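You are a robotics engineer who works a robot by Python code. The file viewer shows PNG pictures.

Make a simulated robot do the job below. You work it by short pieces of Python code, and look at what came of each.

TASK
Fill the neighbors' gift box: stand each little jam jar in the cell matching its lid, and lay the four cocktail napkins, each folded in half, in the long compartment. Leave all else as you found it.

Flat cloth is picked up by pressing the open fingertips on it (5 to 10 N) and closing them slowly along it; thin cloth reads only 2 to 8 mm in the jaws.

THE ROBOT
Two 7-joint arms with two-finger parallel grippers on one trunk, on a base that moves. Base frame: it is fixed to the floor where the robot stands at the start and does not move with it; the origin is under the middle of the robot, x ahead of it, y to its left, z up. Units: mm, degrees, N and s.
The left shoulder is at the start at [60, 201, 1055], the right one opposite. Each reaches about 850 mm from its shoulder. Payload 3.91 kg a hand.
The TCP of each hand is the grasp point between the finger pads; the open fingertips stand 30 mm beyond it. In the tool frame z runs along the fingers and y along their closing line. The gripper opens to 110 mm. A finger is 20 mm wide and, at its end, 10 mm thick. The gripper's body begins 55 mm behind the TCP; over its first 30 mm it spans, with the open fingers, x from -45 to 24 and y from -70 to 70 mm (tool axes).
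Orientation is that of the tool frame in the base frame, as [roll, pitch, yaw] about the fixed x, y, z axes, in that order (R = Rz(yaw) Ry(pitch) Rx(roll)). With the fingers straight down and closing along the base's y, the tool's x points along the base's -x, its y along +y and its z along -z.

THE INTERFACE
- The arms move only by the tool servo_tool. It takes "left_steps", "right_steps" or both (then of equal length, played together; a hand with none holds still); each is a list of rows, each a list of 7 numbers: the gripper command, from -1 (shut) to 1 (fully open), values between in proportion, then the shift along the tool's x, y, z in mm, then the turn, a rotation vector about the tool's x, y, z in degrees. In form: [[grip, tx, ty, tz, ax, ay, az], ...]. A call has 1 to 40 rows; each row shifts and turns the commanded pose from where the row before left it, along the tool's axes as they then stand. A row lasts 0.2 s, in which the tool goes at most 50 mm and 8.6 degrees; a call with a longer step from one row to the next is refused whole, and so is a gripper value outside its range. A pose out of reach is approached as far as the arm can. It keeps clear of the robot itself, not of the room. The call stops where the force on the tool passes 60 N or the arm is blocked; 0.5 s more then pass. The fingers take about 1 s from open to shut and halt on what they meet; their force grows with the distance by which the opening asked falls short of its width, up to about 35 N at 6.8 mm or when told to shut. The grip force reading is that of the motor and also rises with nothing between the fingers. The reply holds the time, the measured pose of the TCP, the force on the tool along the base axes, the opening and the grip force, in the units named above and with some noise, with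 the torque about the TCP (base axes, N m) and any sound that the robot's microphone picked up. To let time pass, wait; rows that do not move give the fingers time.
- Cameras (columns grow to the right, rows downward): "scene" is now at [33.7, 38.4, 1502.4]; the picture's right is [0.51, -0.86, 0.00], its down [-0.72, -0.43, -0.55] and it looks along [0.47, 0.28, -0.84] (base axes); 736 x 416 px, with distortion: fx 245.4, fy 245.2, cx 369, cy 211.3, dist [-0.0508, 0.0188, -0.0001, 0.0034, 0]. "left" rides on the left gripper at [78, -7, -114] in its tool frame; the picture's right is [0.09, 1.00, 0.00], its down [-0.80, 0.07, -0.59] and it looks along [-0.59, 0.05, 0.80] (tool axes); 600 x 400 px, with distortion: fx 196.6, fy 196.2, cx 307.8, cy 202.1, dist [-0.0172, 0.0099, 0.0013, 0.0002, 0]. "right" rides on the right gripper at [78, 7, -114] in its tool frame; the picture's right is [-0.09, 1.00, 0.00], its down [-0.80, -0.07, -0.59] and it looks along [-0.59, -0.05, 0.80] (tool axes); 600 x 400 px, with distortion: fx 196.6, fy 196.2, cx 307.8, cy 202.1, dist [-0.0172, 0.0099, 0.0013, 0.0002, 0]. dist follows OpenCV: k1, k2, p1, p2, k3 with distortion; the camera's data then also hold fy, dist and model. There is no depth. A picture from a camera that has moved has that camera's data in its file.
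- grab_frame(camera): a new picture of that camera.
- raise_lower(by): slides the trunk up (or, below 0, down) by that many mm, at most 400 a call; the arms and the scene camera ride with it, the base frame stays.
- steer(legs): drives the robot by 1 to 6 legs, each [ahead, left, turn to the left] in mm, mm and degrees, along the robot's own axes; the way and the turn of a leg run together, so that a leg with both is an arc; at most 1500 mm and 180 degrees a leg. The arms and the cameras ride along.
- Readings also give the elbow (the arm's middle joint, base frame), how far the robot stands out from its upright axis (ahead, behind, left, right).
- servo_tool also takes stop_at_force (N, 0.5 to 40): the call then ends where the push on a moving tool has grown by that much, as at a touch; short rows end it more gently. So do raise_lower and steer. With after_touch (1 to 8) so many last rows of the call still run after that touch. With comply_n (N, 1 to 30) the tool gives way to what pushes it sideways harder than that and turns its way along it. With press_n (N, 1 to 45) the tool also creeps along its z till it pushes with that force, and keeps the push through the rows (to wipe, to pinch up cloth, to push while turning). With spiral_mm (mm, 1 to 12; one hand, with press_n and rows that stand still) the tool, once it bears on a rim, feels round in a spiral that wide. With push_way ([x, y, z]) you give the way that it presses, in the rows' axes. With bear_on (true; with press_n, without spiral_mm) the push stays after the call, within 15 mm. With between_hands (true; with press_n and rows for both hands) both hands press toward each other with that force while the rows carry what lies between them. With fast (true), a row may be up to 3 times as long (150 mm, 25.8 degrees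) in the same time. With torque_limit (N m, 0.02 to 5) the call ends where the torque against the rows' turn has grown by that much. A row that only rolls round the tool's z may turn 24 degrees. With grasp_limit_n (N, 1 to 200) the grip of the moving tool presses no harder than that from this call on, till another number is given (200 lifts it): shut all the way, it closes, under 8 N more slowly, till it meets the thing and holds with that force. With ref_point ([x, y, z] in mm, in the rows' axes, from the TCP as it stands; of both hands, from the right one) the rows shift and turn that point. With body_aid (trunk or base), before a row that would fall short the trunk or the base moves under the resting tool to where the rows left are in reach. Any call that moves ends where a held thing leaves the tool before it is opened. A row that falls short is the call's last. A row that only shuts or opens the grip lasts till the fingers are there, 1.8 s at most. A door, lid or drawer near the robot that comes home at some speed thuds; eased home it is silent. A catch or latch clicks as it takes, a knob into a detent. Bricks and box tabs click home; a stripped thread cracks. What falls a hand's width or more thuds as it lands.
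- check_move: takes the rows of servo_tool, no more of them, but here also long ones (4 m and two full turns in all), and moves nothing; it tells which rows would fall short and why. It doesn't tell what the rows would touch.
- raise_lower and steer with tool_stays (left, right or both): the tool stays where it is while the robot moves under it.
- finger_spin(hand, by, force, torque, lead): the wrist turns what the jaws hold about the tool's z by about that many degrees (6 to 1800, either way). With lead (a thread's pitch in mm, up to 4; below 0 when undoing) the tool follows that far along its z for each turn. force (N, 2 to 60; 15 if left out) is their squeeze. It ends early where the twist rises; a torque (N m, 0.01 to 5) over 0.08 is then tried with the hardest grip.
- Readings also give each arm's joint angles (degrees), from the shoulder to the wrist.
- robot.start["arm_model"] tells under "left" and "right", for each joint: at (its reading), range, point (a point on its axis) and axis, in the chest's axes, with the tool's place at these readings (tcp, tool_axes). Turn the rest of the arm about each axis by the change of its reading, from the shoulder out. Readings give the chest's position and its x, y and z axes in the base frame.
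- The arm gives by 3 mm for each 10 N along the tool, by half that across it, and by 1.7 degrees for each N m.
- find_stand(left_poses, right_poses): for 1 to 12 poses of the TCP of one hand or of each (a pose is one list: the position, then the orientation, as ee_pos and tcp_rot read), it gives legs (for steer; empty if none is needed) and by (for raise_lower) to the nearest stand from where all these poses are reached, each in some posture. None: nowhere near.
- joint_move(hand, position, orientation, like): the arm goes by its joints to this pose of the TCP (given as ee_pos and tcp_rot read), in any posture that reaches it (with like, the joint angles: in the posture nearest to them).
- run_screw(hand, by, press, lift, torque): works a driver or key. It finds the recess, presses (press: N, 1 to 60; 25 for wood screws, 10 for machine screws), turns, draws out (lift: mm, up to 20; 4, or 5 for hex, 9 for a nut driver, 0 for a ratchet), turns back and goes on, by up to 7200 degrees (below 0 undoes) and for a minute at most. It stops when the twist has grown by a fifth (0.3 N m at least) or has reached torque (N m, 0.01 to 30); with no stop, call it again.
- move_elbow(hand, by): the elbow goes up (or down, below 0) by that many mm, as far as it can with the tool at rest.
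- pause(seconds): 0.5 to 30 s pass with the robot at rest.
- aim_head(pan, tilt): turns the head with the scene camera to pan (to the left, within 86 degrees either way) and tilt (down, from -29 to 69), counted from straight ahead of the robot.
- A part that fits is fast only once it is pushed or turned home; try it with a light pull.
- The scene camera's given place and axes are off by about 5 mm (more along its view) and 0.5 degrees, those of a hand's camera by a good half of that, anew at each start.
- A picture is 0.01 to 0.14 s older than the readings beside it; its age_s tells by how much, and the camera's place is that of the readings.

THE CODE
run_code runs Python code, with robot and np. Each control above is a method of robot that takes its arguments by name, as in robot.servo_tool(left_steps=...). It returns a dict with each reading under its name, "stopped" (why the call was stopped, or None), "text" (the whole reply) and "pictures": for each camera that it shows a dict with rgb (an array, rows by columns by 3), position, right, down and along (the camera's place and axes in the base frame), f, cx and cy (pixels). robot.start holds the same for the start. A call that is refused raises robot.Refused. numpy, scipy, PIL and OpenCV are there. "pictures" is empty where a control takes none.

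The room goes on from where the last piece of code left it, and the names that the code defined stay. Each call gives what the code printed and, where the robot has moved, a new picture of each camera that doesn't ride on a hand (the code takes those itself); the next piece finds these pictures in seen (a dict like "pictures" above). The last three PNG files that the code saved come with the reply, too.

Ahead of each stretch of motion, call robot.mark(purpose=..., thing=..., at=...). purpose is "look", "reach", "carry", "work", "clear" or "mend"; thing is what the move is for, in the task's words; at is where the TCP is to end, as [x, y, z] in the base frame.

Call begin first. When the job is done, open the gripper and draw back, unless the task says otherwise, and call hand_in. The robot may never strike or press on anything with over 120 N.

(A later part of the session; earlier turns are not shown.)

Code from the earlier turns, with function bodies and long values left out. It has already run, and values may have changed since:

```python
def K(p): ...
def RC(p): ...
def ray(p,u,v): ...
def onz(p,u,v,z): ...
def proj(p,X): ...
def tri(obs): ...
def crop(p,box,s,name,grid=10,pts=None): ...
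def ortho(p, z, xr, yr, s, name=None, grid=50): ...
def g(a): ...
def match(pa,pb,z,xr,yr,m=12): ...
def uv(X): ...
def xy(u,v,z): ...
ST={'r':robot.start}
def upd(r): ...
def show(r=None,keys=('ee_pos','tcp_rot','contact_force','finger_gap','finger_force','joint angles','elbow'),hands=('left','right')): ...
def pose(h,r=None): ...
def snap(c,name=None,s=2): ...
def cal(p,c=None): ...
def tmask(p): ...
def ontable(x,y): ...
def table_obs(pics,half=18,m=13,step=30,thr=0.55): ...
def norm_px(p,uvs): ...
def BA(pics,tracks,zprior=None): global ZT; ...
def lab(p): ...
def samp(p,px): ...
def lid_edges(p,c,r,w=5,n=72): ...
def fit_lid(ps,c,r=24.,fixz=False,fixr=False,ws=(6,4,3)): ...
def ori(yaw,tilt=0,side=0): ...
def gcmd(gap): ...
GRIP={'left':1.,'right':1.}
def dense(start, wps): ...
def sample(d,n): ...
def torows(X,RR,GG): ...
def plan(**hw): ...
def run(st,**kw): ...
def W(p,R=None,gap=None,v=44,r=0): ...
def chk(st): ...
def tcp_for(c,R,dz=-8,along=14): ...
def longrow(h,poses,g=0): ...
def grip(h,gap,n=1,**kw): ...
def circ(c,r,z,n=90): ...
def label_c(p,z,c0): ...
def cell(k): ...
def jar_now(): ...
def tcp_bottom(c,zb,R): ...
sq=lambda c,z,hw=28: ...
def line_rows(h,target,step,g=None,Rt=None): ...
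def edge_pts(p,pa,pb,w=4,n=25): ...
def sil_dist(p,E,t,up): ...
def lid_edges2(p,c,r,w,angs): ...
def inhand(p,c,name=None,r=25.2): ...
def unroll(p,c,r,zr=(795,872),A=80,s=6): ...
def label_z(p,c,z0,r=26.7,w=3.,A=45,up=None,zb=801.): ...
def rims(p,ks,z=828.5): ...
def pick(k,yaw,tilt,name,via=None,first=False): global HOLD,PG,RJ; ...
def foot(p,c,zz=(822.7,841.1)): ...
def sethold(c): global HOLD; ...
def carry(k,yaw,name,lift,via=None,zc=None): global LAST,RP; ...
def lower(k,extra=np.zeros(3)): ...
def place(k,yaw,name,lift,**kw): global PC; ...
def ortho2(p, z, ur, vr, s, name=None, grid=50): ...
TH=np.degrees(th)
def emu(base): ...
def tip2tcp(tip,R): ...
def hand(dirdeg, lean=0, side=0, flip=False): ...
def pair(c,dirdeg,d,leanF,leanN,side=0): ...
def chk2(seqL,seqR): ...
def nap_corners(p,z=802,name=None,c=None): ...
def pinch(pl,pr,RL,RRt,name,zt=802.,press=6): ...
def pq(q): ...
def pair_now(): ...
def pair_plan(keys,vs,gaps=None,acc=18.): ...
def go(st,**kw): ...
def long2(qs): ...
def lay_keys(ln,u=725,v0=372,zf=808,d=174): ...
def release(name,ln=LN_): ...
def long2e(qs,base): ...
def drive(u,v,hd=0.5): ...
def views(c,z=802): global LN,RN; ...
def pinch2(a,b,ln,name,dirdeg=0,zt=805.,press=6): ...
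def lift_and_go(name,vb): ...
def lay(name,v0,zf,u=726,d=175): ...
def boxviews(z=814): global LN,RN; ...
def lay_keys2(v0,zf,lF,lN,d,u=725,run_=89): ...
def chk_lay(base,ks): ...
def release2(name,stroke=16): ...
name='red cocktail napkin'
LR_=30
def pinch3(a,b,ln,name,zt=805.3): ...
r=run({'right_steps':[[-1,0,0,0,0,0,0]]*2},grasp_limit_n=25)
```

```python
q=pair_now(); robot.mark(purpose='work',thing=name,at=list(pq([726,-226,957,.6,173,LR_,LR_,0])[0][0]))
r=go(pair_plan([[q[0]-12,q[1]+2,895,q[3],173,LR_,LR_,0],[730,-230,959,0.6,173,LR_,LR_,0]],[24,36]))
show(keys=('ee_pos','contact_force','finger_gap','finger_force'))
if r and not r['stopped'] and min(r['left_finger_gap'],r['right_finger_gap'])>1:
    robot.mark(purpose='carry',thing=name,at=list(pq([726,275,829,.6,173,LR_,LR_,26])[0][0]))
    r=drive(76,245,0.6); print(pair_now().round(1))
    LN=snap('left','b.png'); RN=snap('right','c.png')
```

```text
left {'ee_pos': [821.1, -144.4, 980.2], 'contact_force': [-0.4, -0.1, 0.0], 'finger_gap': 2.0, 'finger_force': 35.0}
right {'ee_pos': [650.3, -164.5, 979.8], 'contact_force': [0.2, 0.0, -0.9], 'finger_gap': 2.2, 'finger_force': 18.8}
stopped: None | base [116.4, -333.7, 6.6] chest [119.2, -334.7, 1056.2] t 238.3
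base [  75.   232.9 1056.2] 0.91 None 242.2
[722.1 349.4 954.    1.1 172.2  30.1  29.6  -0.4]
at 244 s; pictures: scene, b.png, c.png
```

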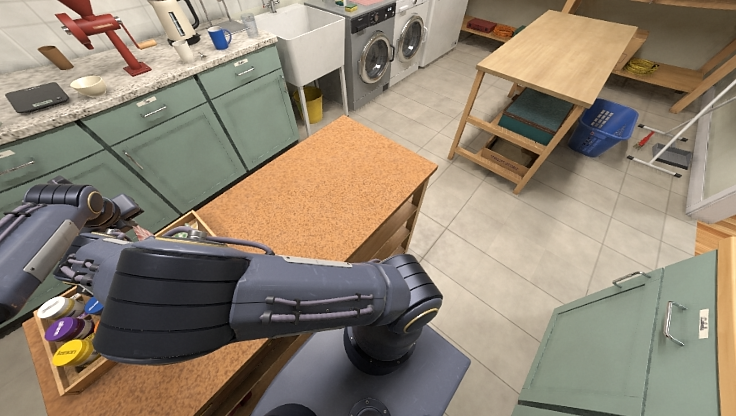

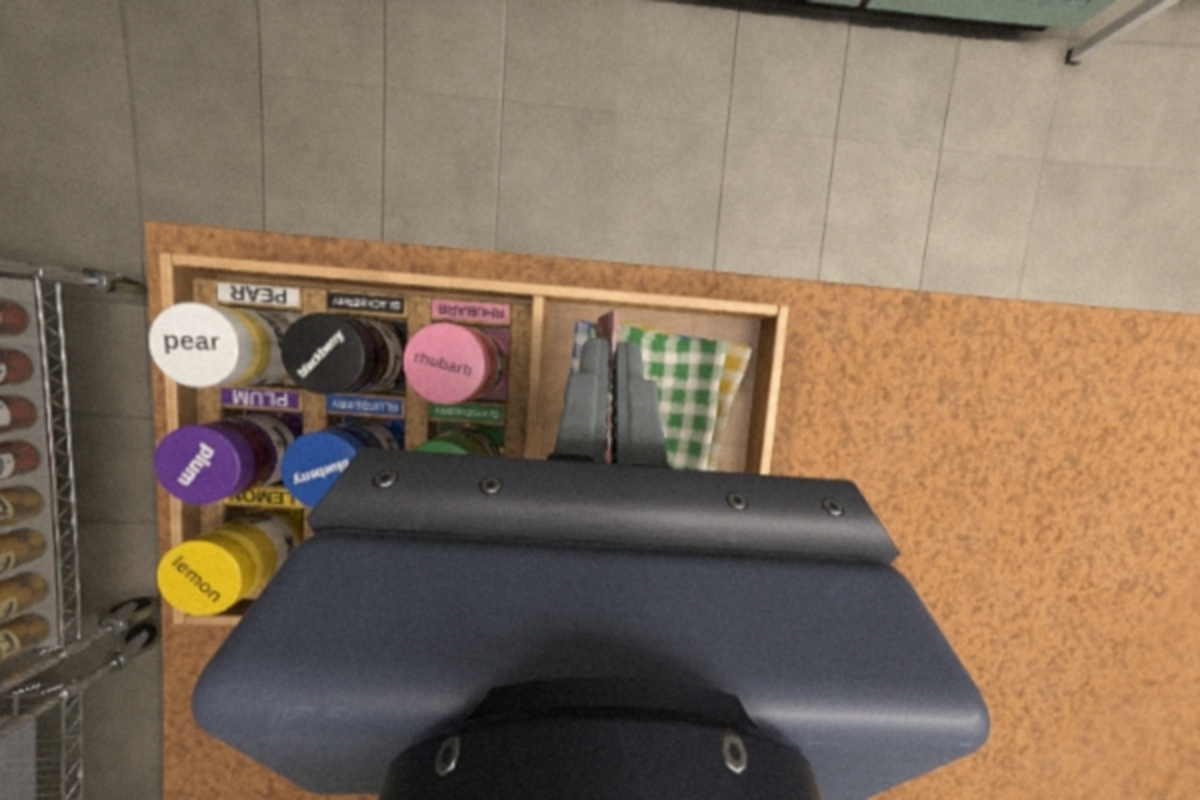

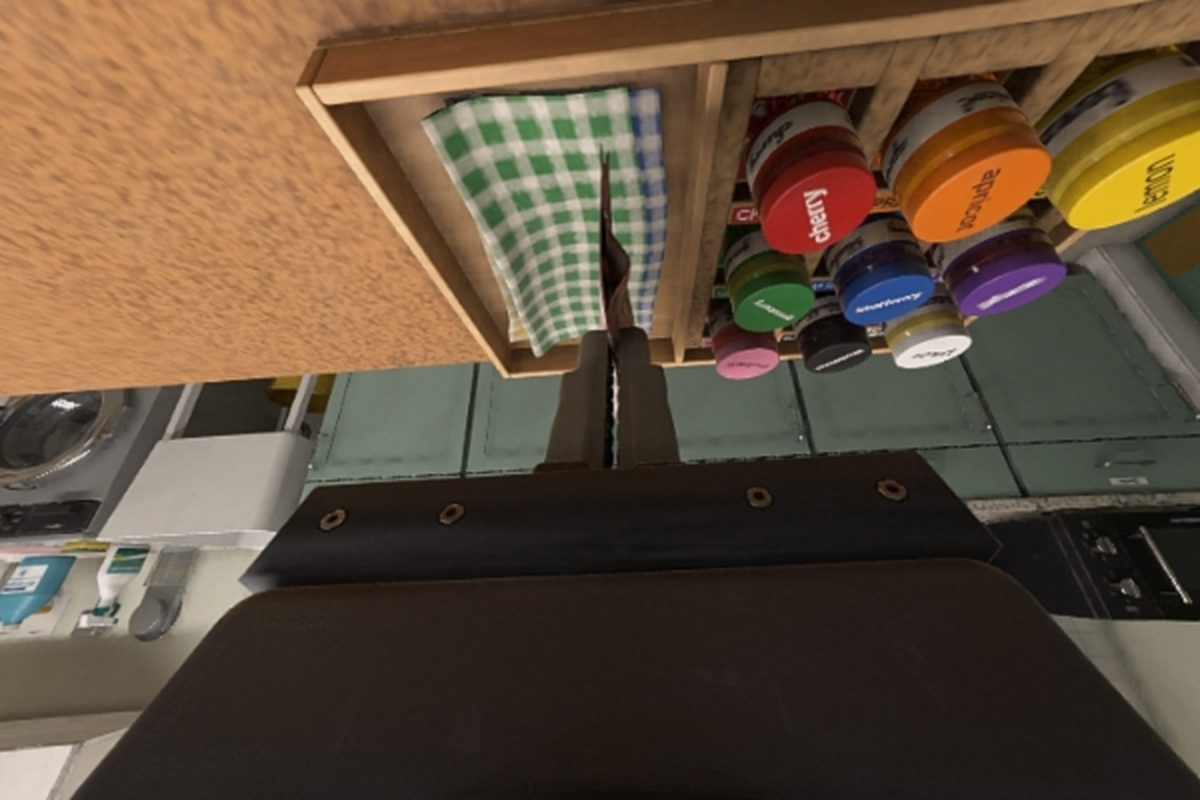

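```python
ks=lay_keys2(381,818,LR_,LR_,173,u=726)
r=go(pair_plan(ks,[22,16,18,18,14])); show(keys=('contact_force','finger_gap')); print(pair_now().round(1))
LN=snap('left','a.png'); RN=snap('right','b.png')
```

```text
left {'contact_force': [-0.8, 0.4, 0.2], 'finger_gap': 2.0}
right {'contact_force': [0.7, -0.3, -0.9], 'finger_gap': 2.2}
stopped: None | base [49.2, 237.9, 7.1] chest [50.5, 238.4, 1056.2] t 247.9
[726.1 292.2 832.3   0.5 173.6  30.2  30.1  25.9]
at 248 s; pictures: scene, a.png, b.png
```

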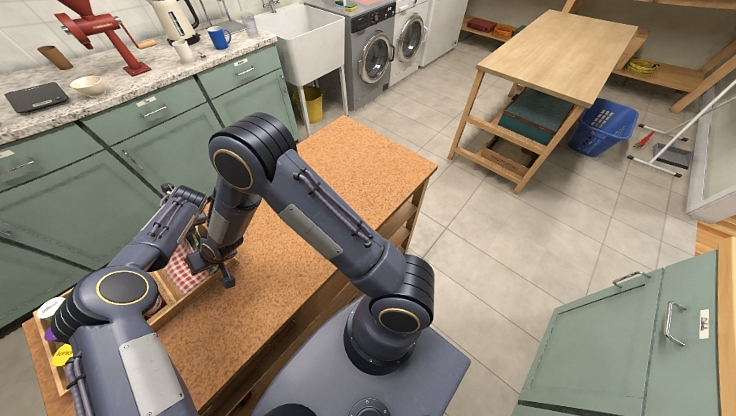

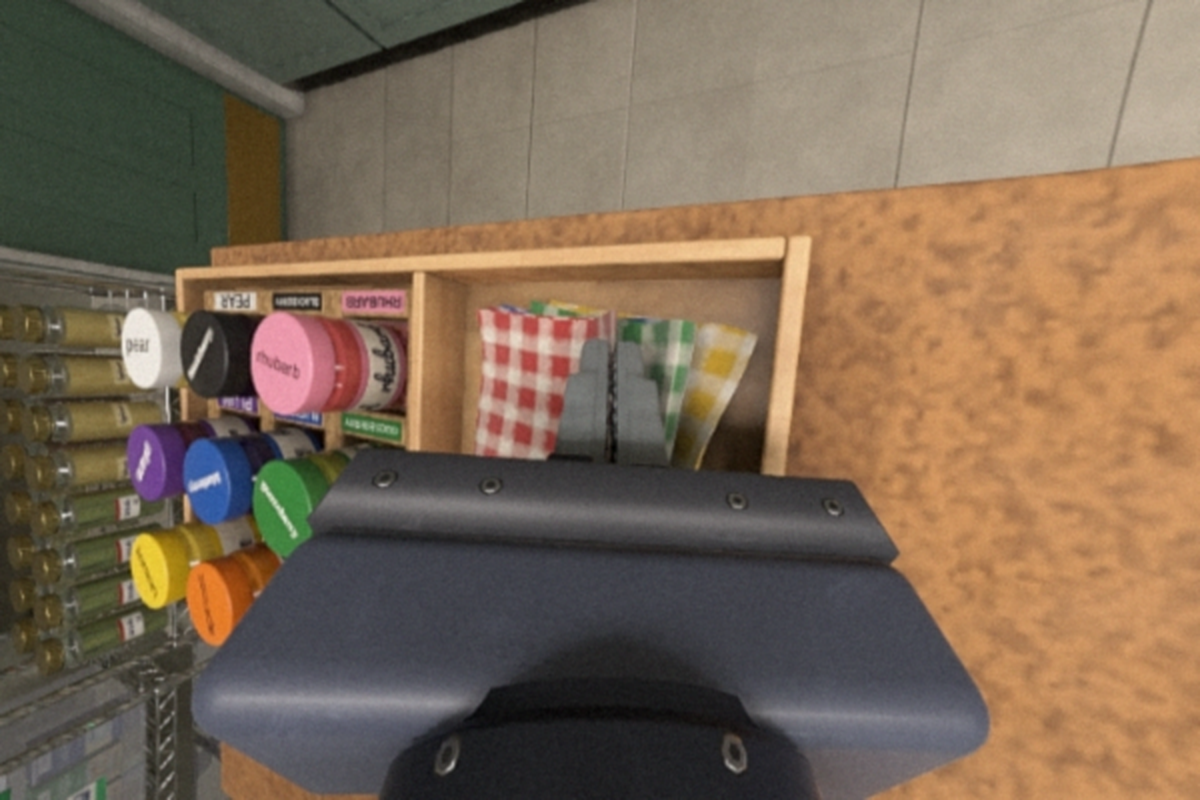

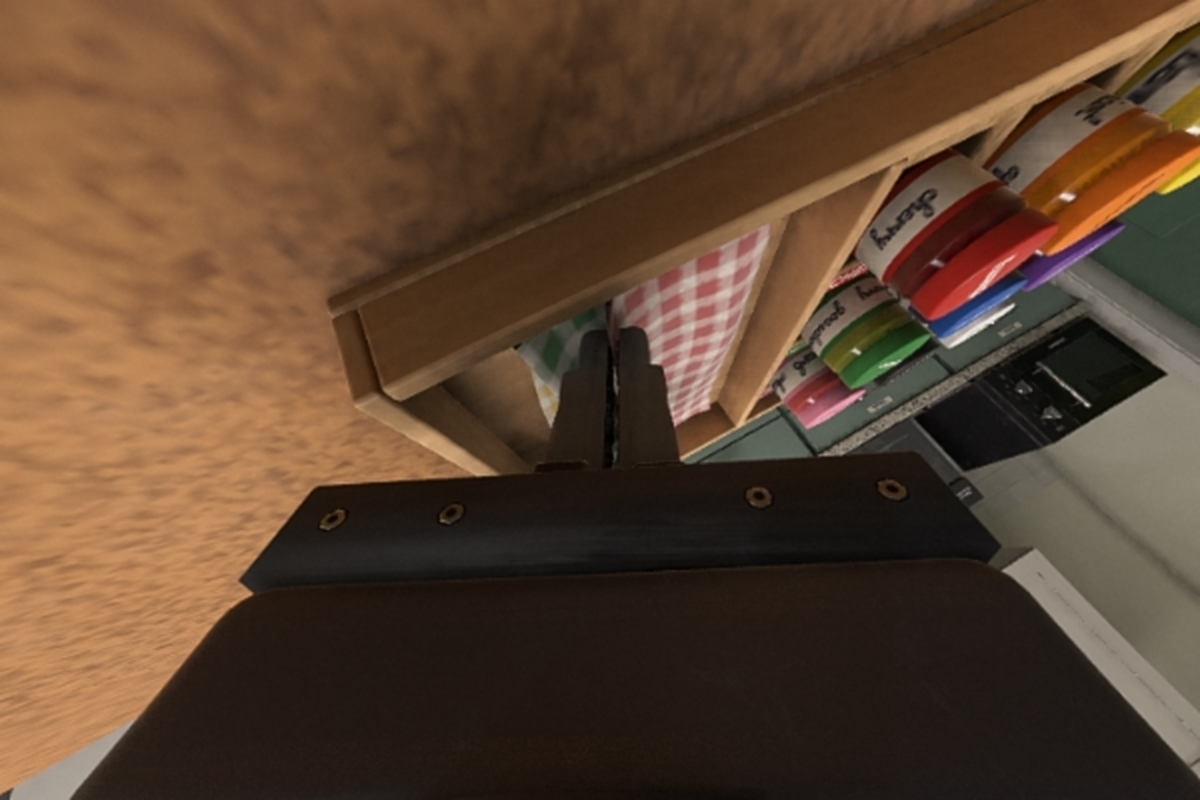

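```python
q=pair_now()
robot.mark(purpose='clear',thing=name,at=list(pq([q[0]-10,q[1]-46,q[2]+92,2,176,28,28,8])[0][0]))
run({h+'_steps':[[gcmd(16),0,0,0,0,0,0]] for h in('left','right')})
go(pair_plan([[q[0]-2,q[1]-16,q[2]+26,.6,174,30,30,26],[q[0]-10,q[1]-48,q[2]+92,2,176,28,28,8]],[12,30],gaps=[20,60]))
show(keys=('ee_pos','contact_force','finger_gap')); print(pair_now().round(1)); boxviews(820)
```

```text
left {'ee_pos': [759.5, 325.0, 950.7], 'contact_force': [-0.4, -0.1, 0.0], 'finger_gap': 60.5}
right {'ee_pos': [585.5, 300.3, 950.9], 'contact_force': [0.1, -0.4, -0.8], 'finger_gap': 60.1}
stopped: None | base [49.2, 237.9, 7.1] chest [50.2, 238.4, 1055.3] t 250.9
[715.7 244.1 924.6   2.  175.9  28.3  28.    8.1]
at 251 s; pictures: scene, a.png, b.png, c.png
```

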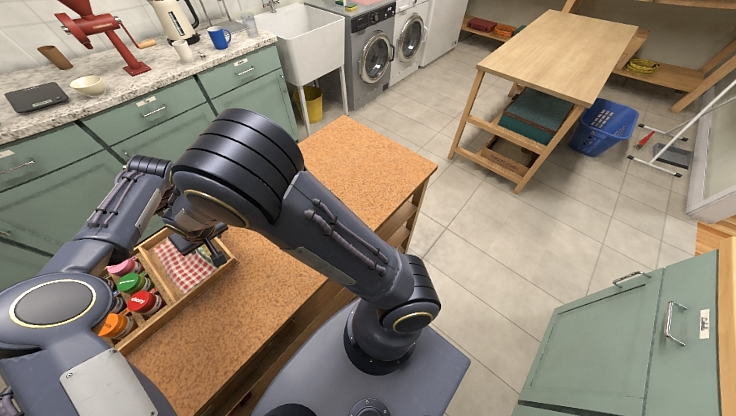

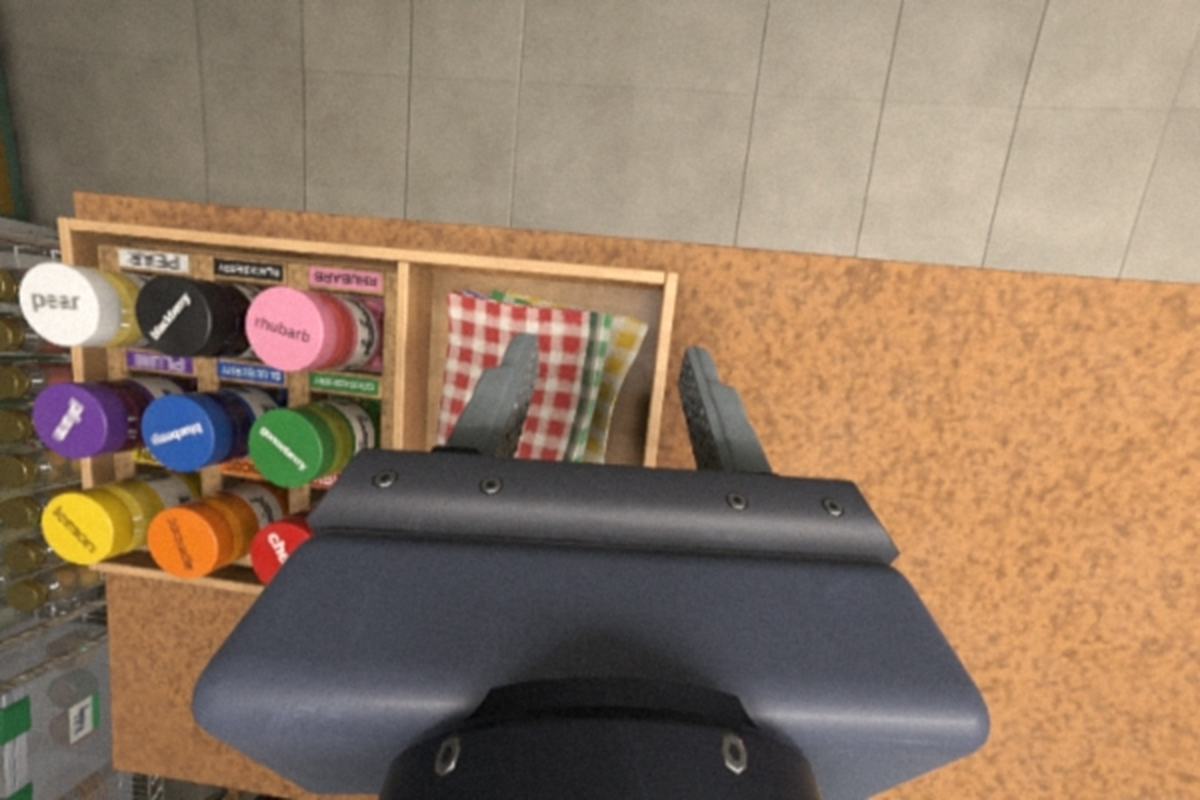

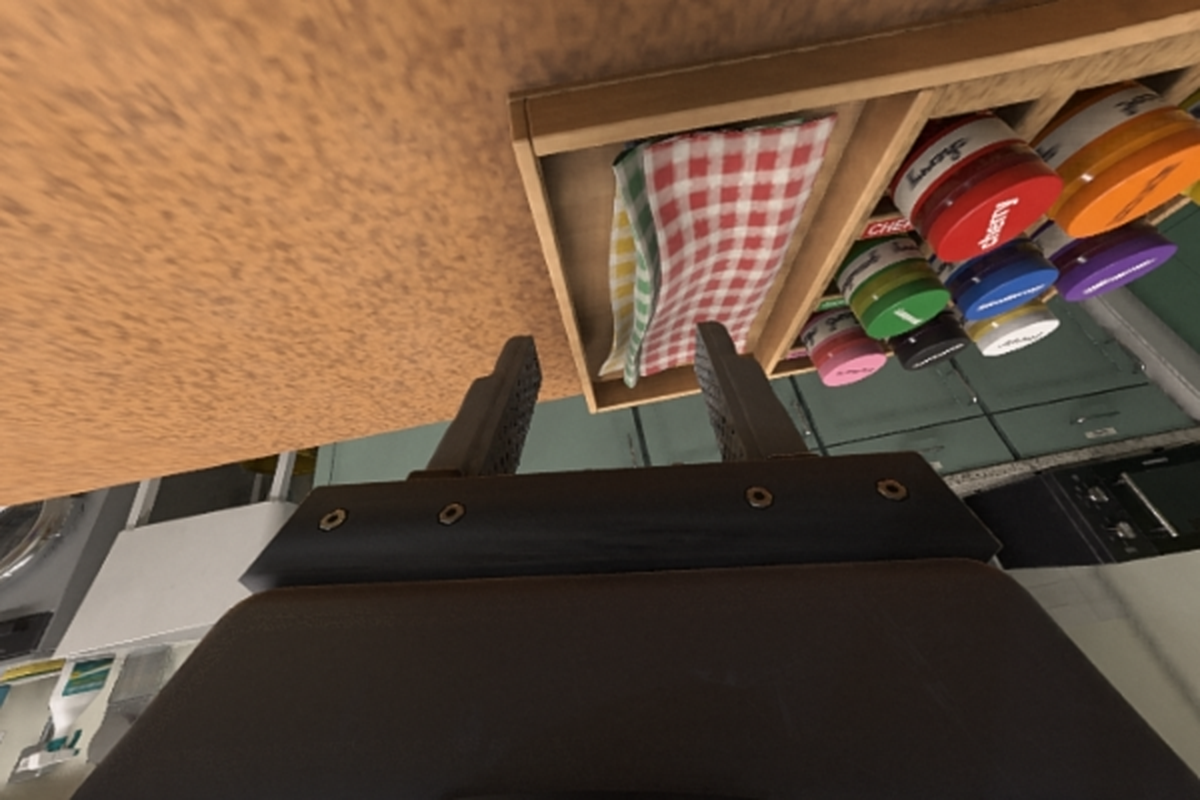

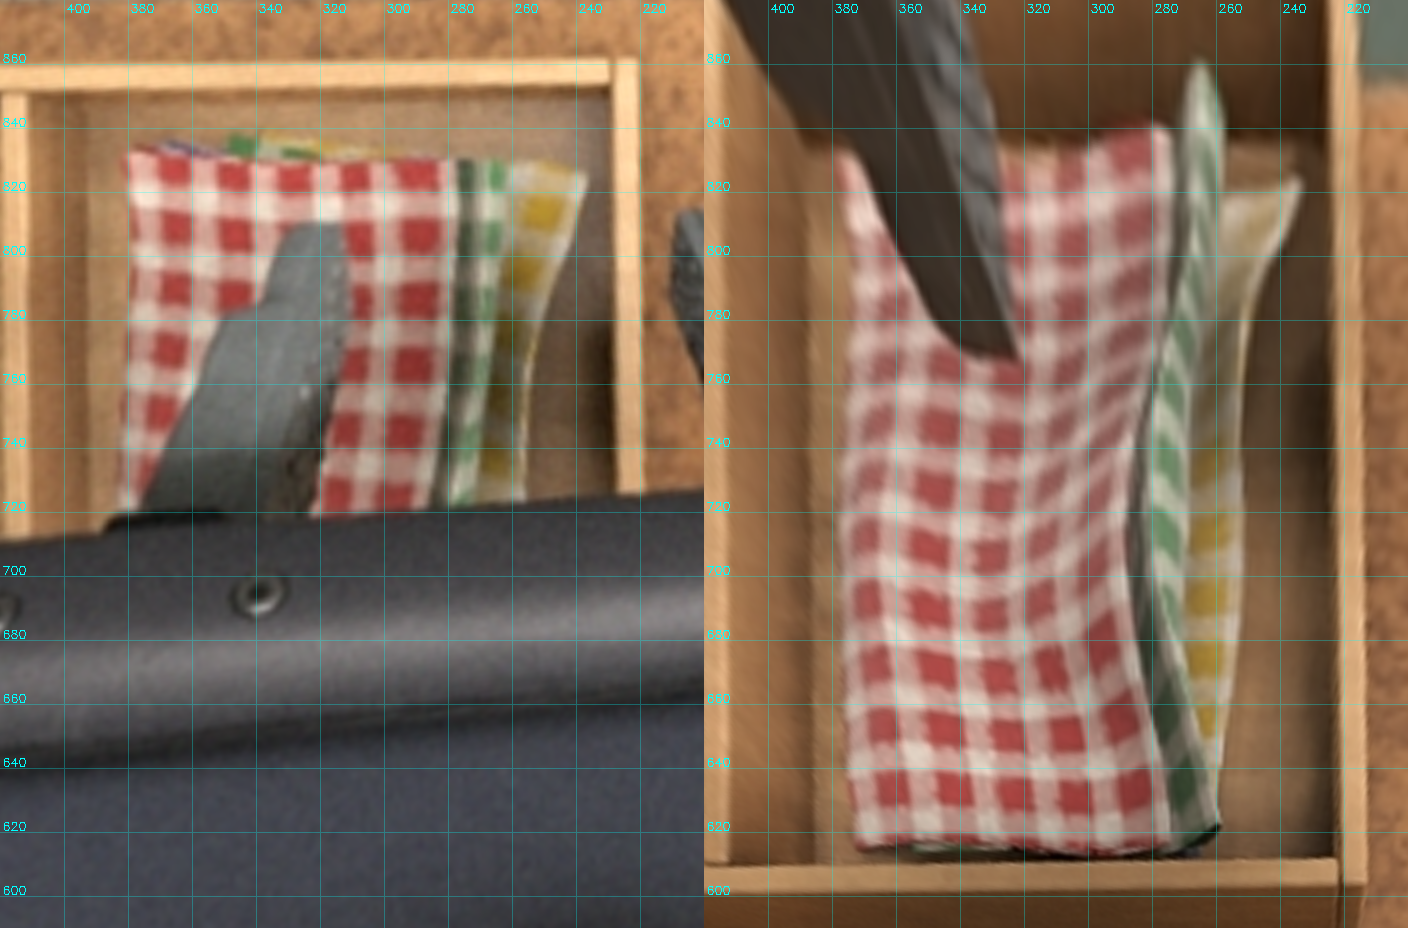

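```python
kq=[520,170,1000,55,330,8,14,0]
robot.mark(purpose='clear',thing='gift box',at=list(pq(kq)[0][0]))
r=go(pair_plan([[640,215,975,22,225,22,24,3],kq],[40,40],gaps=[90,110])); show()
LN=snap('left','a.png'); RN=snap('right','b.png'); S=snap('scene'); crop(S,(10,190,260,410),5,'c.png',grid=0)
```

```text
left {'ee_pos': [576.5, 364.0, 1029.9], 'tcp_rot': [180.0, -8.1, 61.2], 'contact_force': [0.0, -0.2, 0.0], 'finger_gap': 109.3, 'finger_force': 0.1, 'joint angles': [-7.1, 46.1, 31.4, 73.7, -47.7, 81.5, -80.0], 'elbow': [316.0, 526.0, 1287.0]}
right {'ee_pos': [416.5, 72.3, 1030.2], 'tcp_rot': [180.0, 14.0, -118.8], 'contact_force': [0.4, -0.2, 0.1], 'finger_gap': 110.0, 'finger_force': 0.0, 'joint angles': [-34.8, -2.6, -30.5, 122.7, -13.2, 52.6, -44.1], 'elbow': [134.0, -79.0, 1371.0]}
stopped: None | base [49.2, 237.9, 7.1] chest [49.4, 237.9, 1056.1] t 253.6
at 254 s; pictures: scene, a.png, b.png, c.png
```

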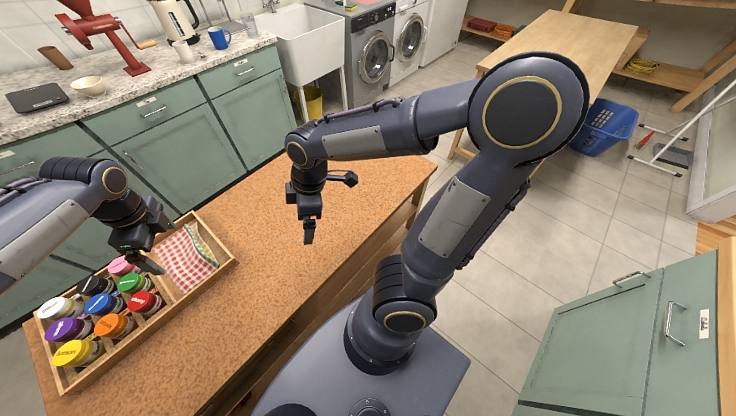

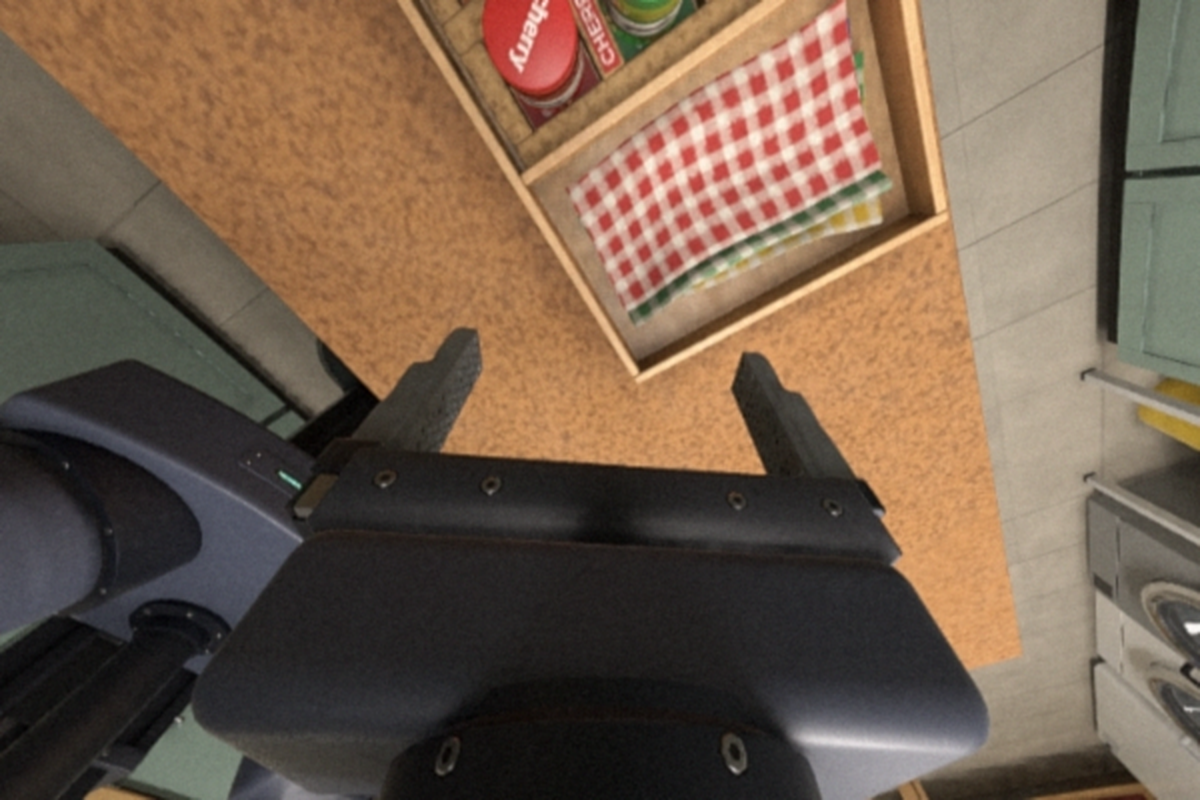

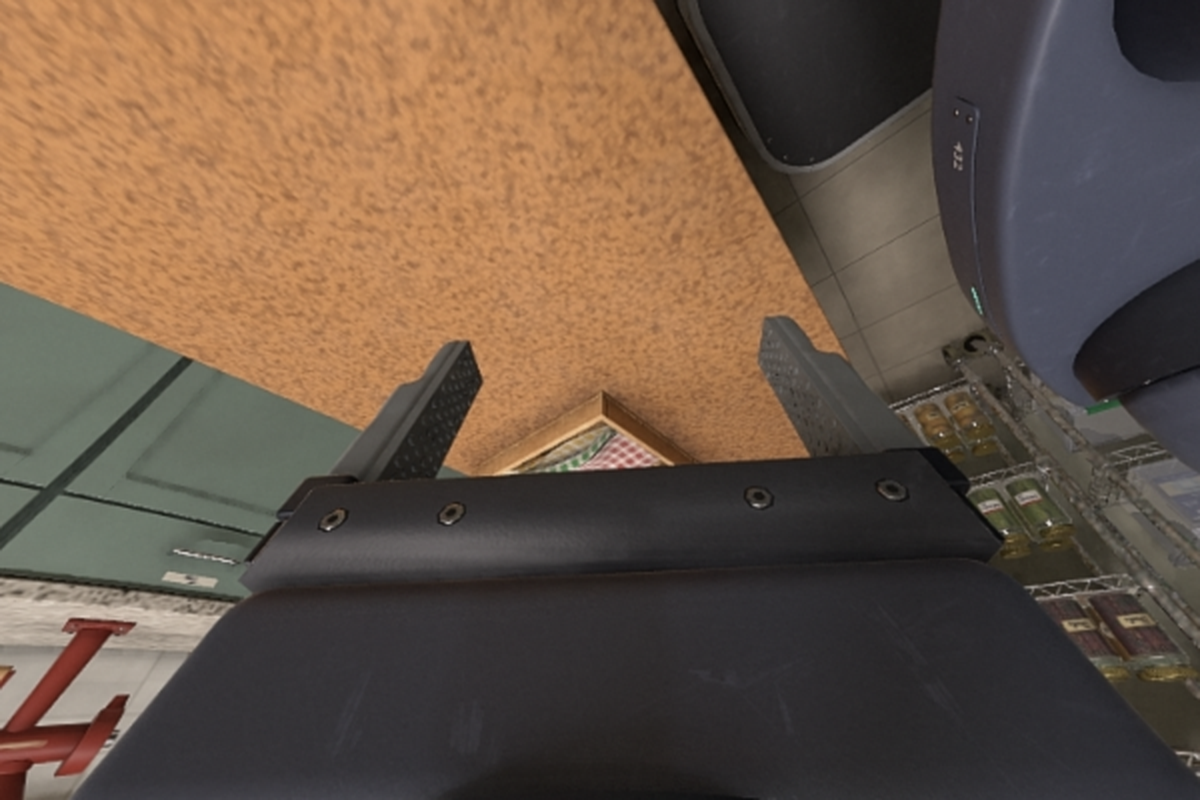

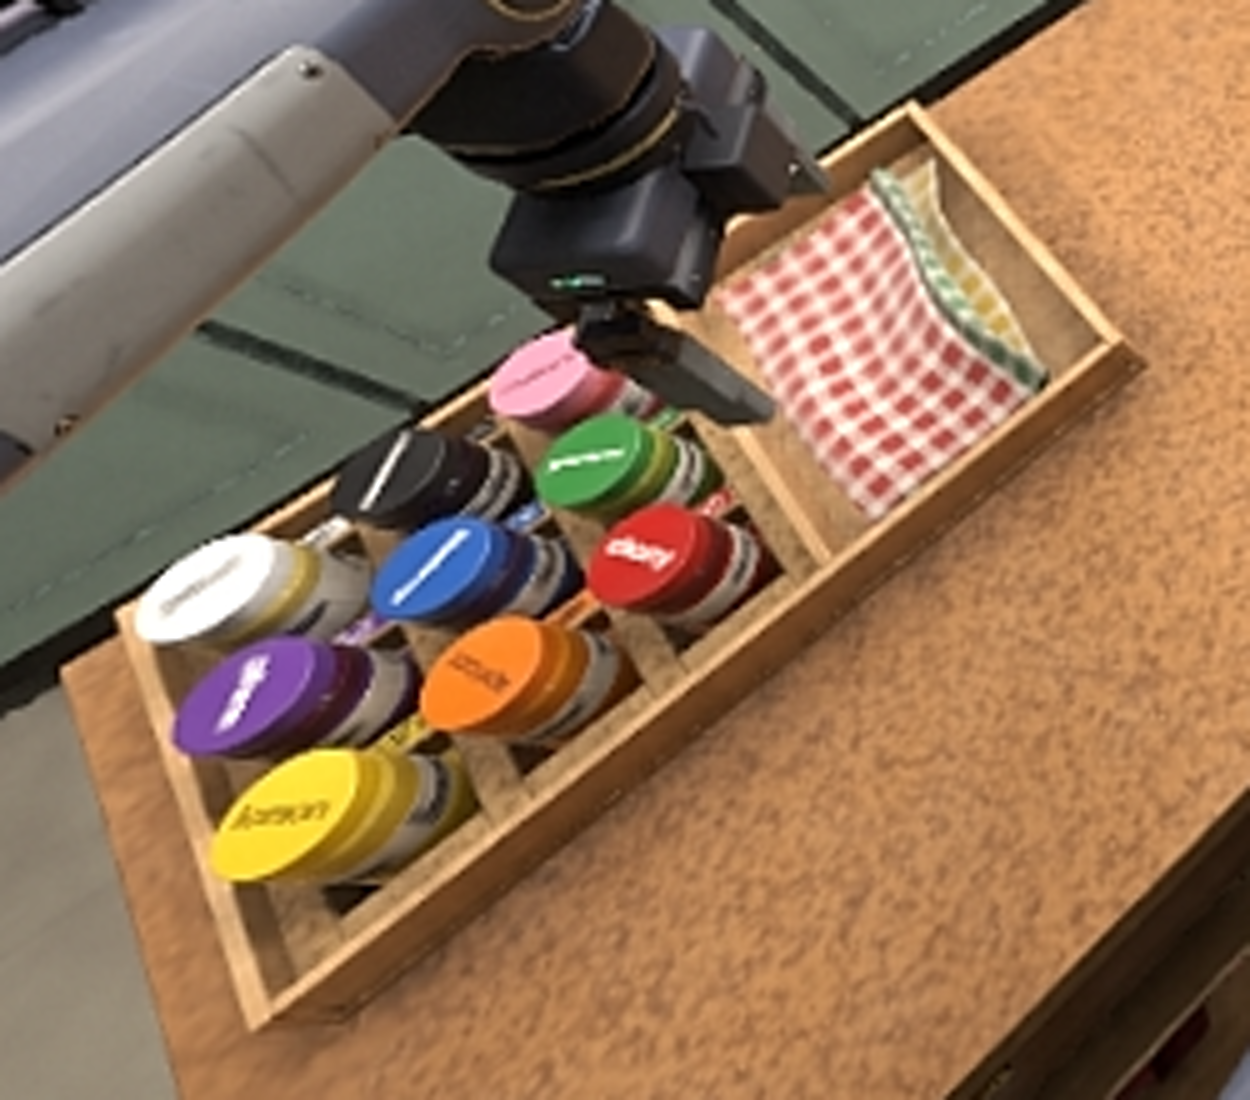

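Request:
hand_in()

```text
Handed in.
```

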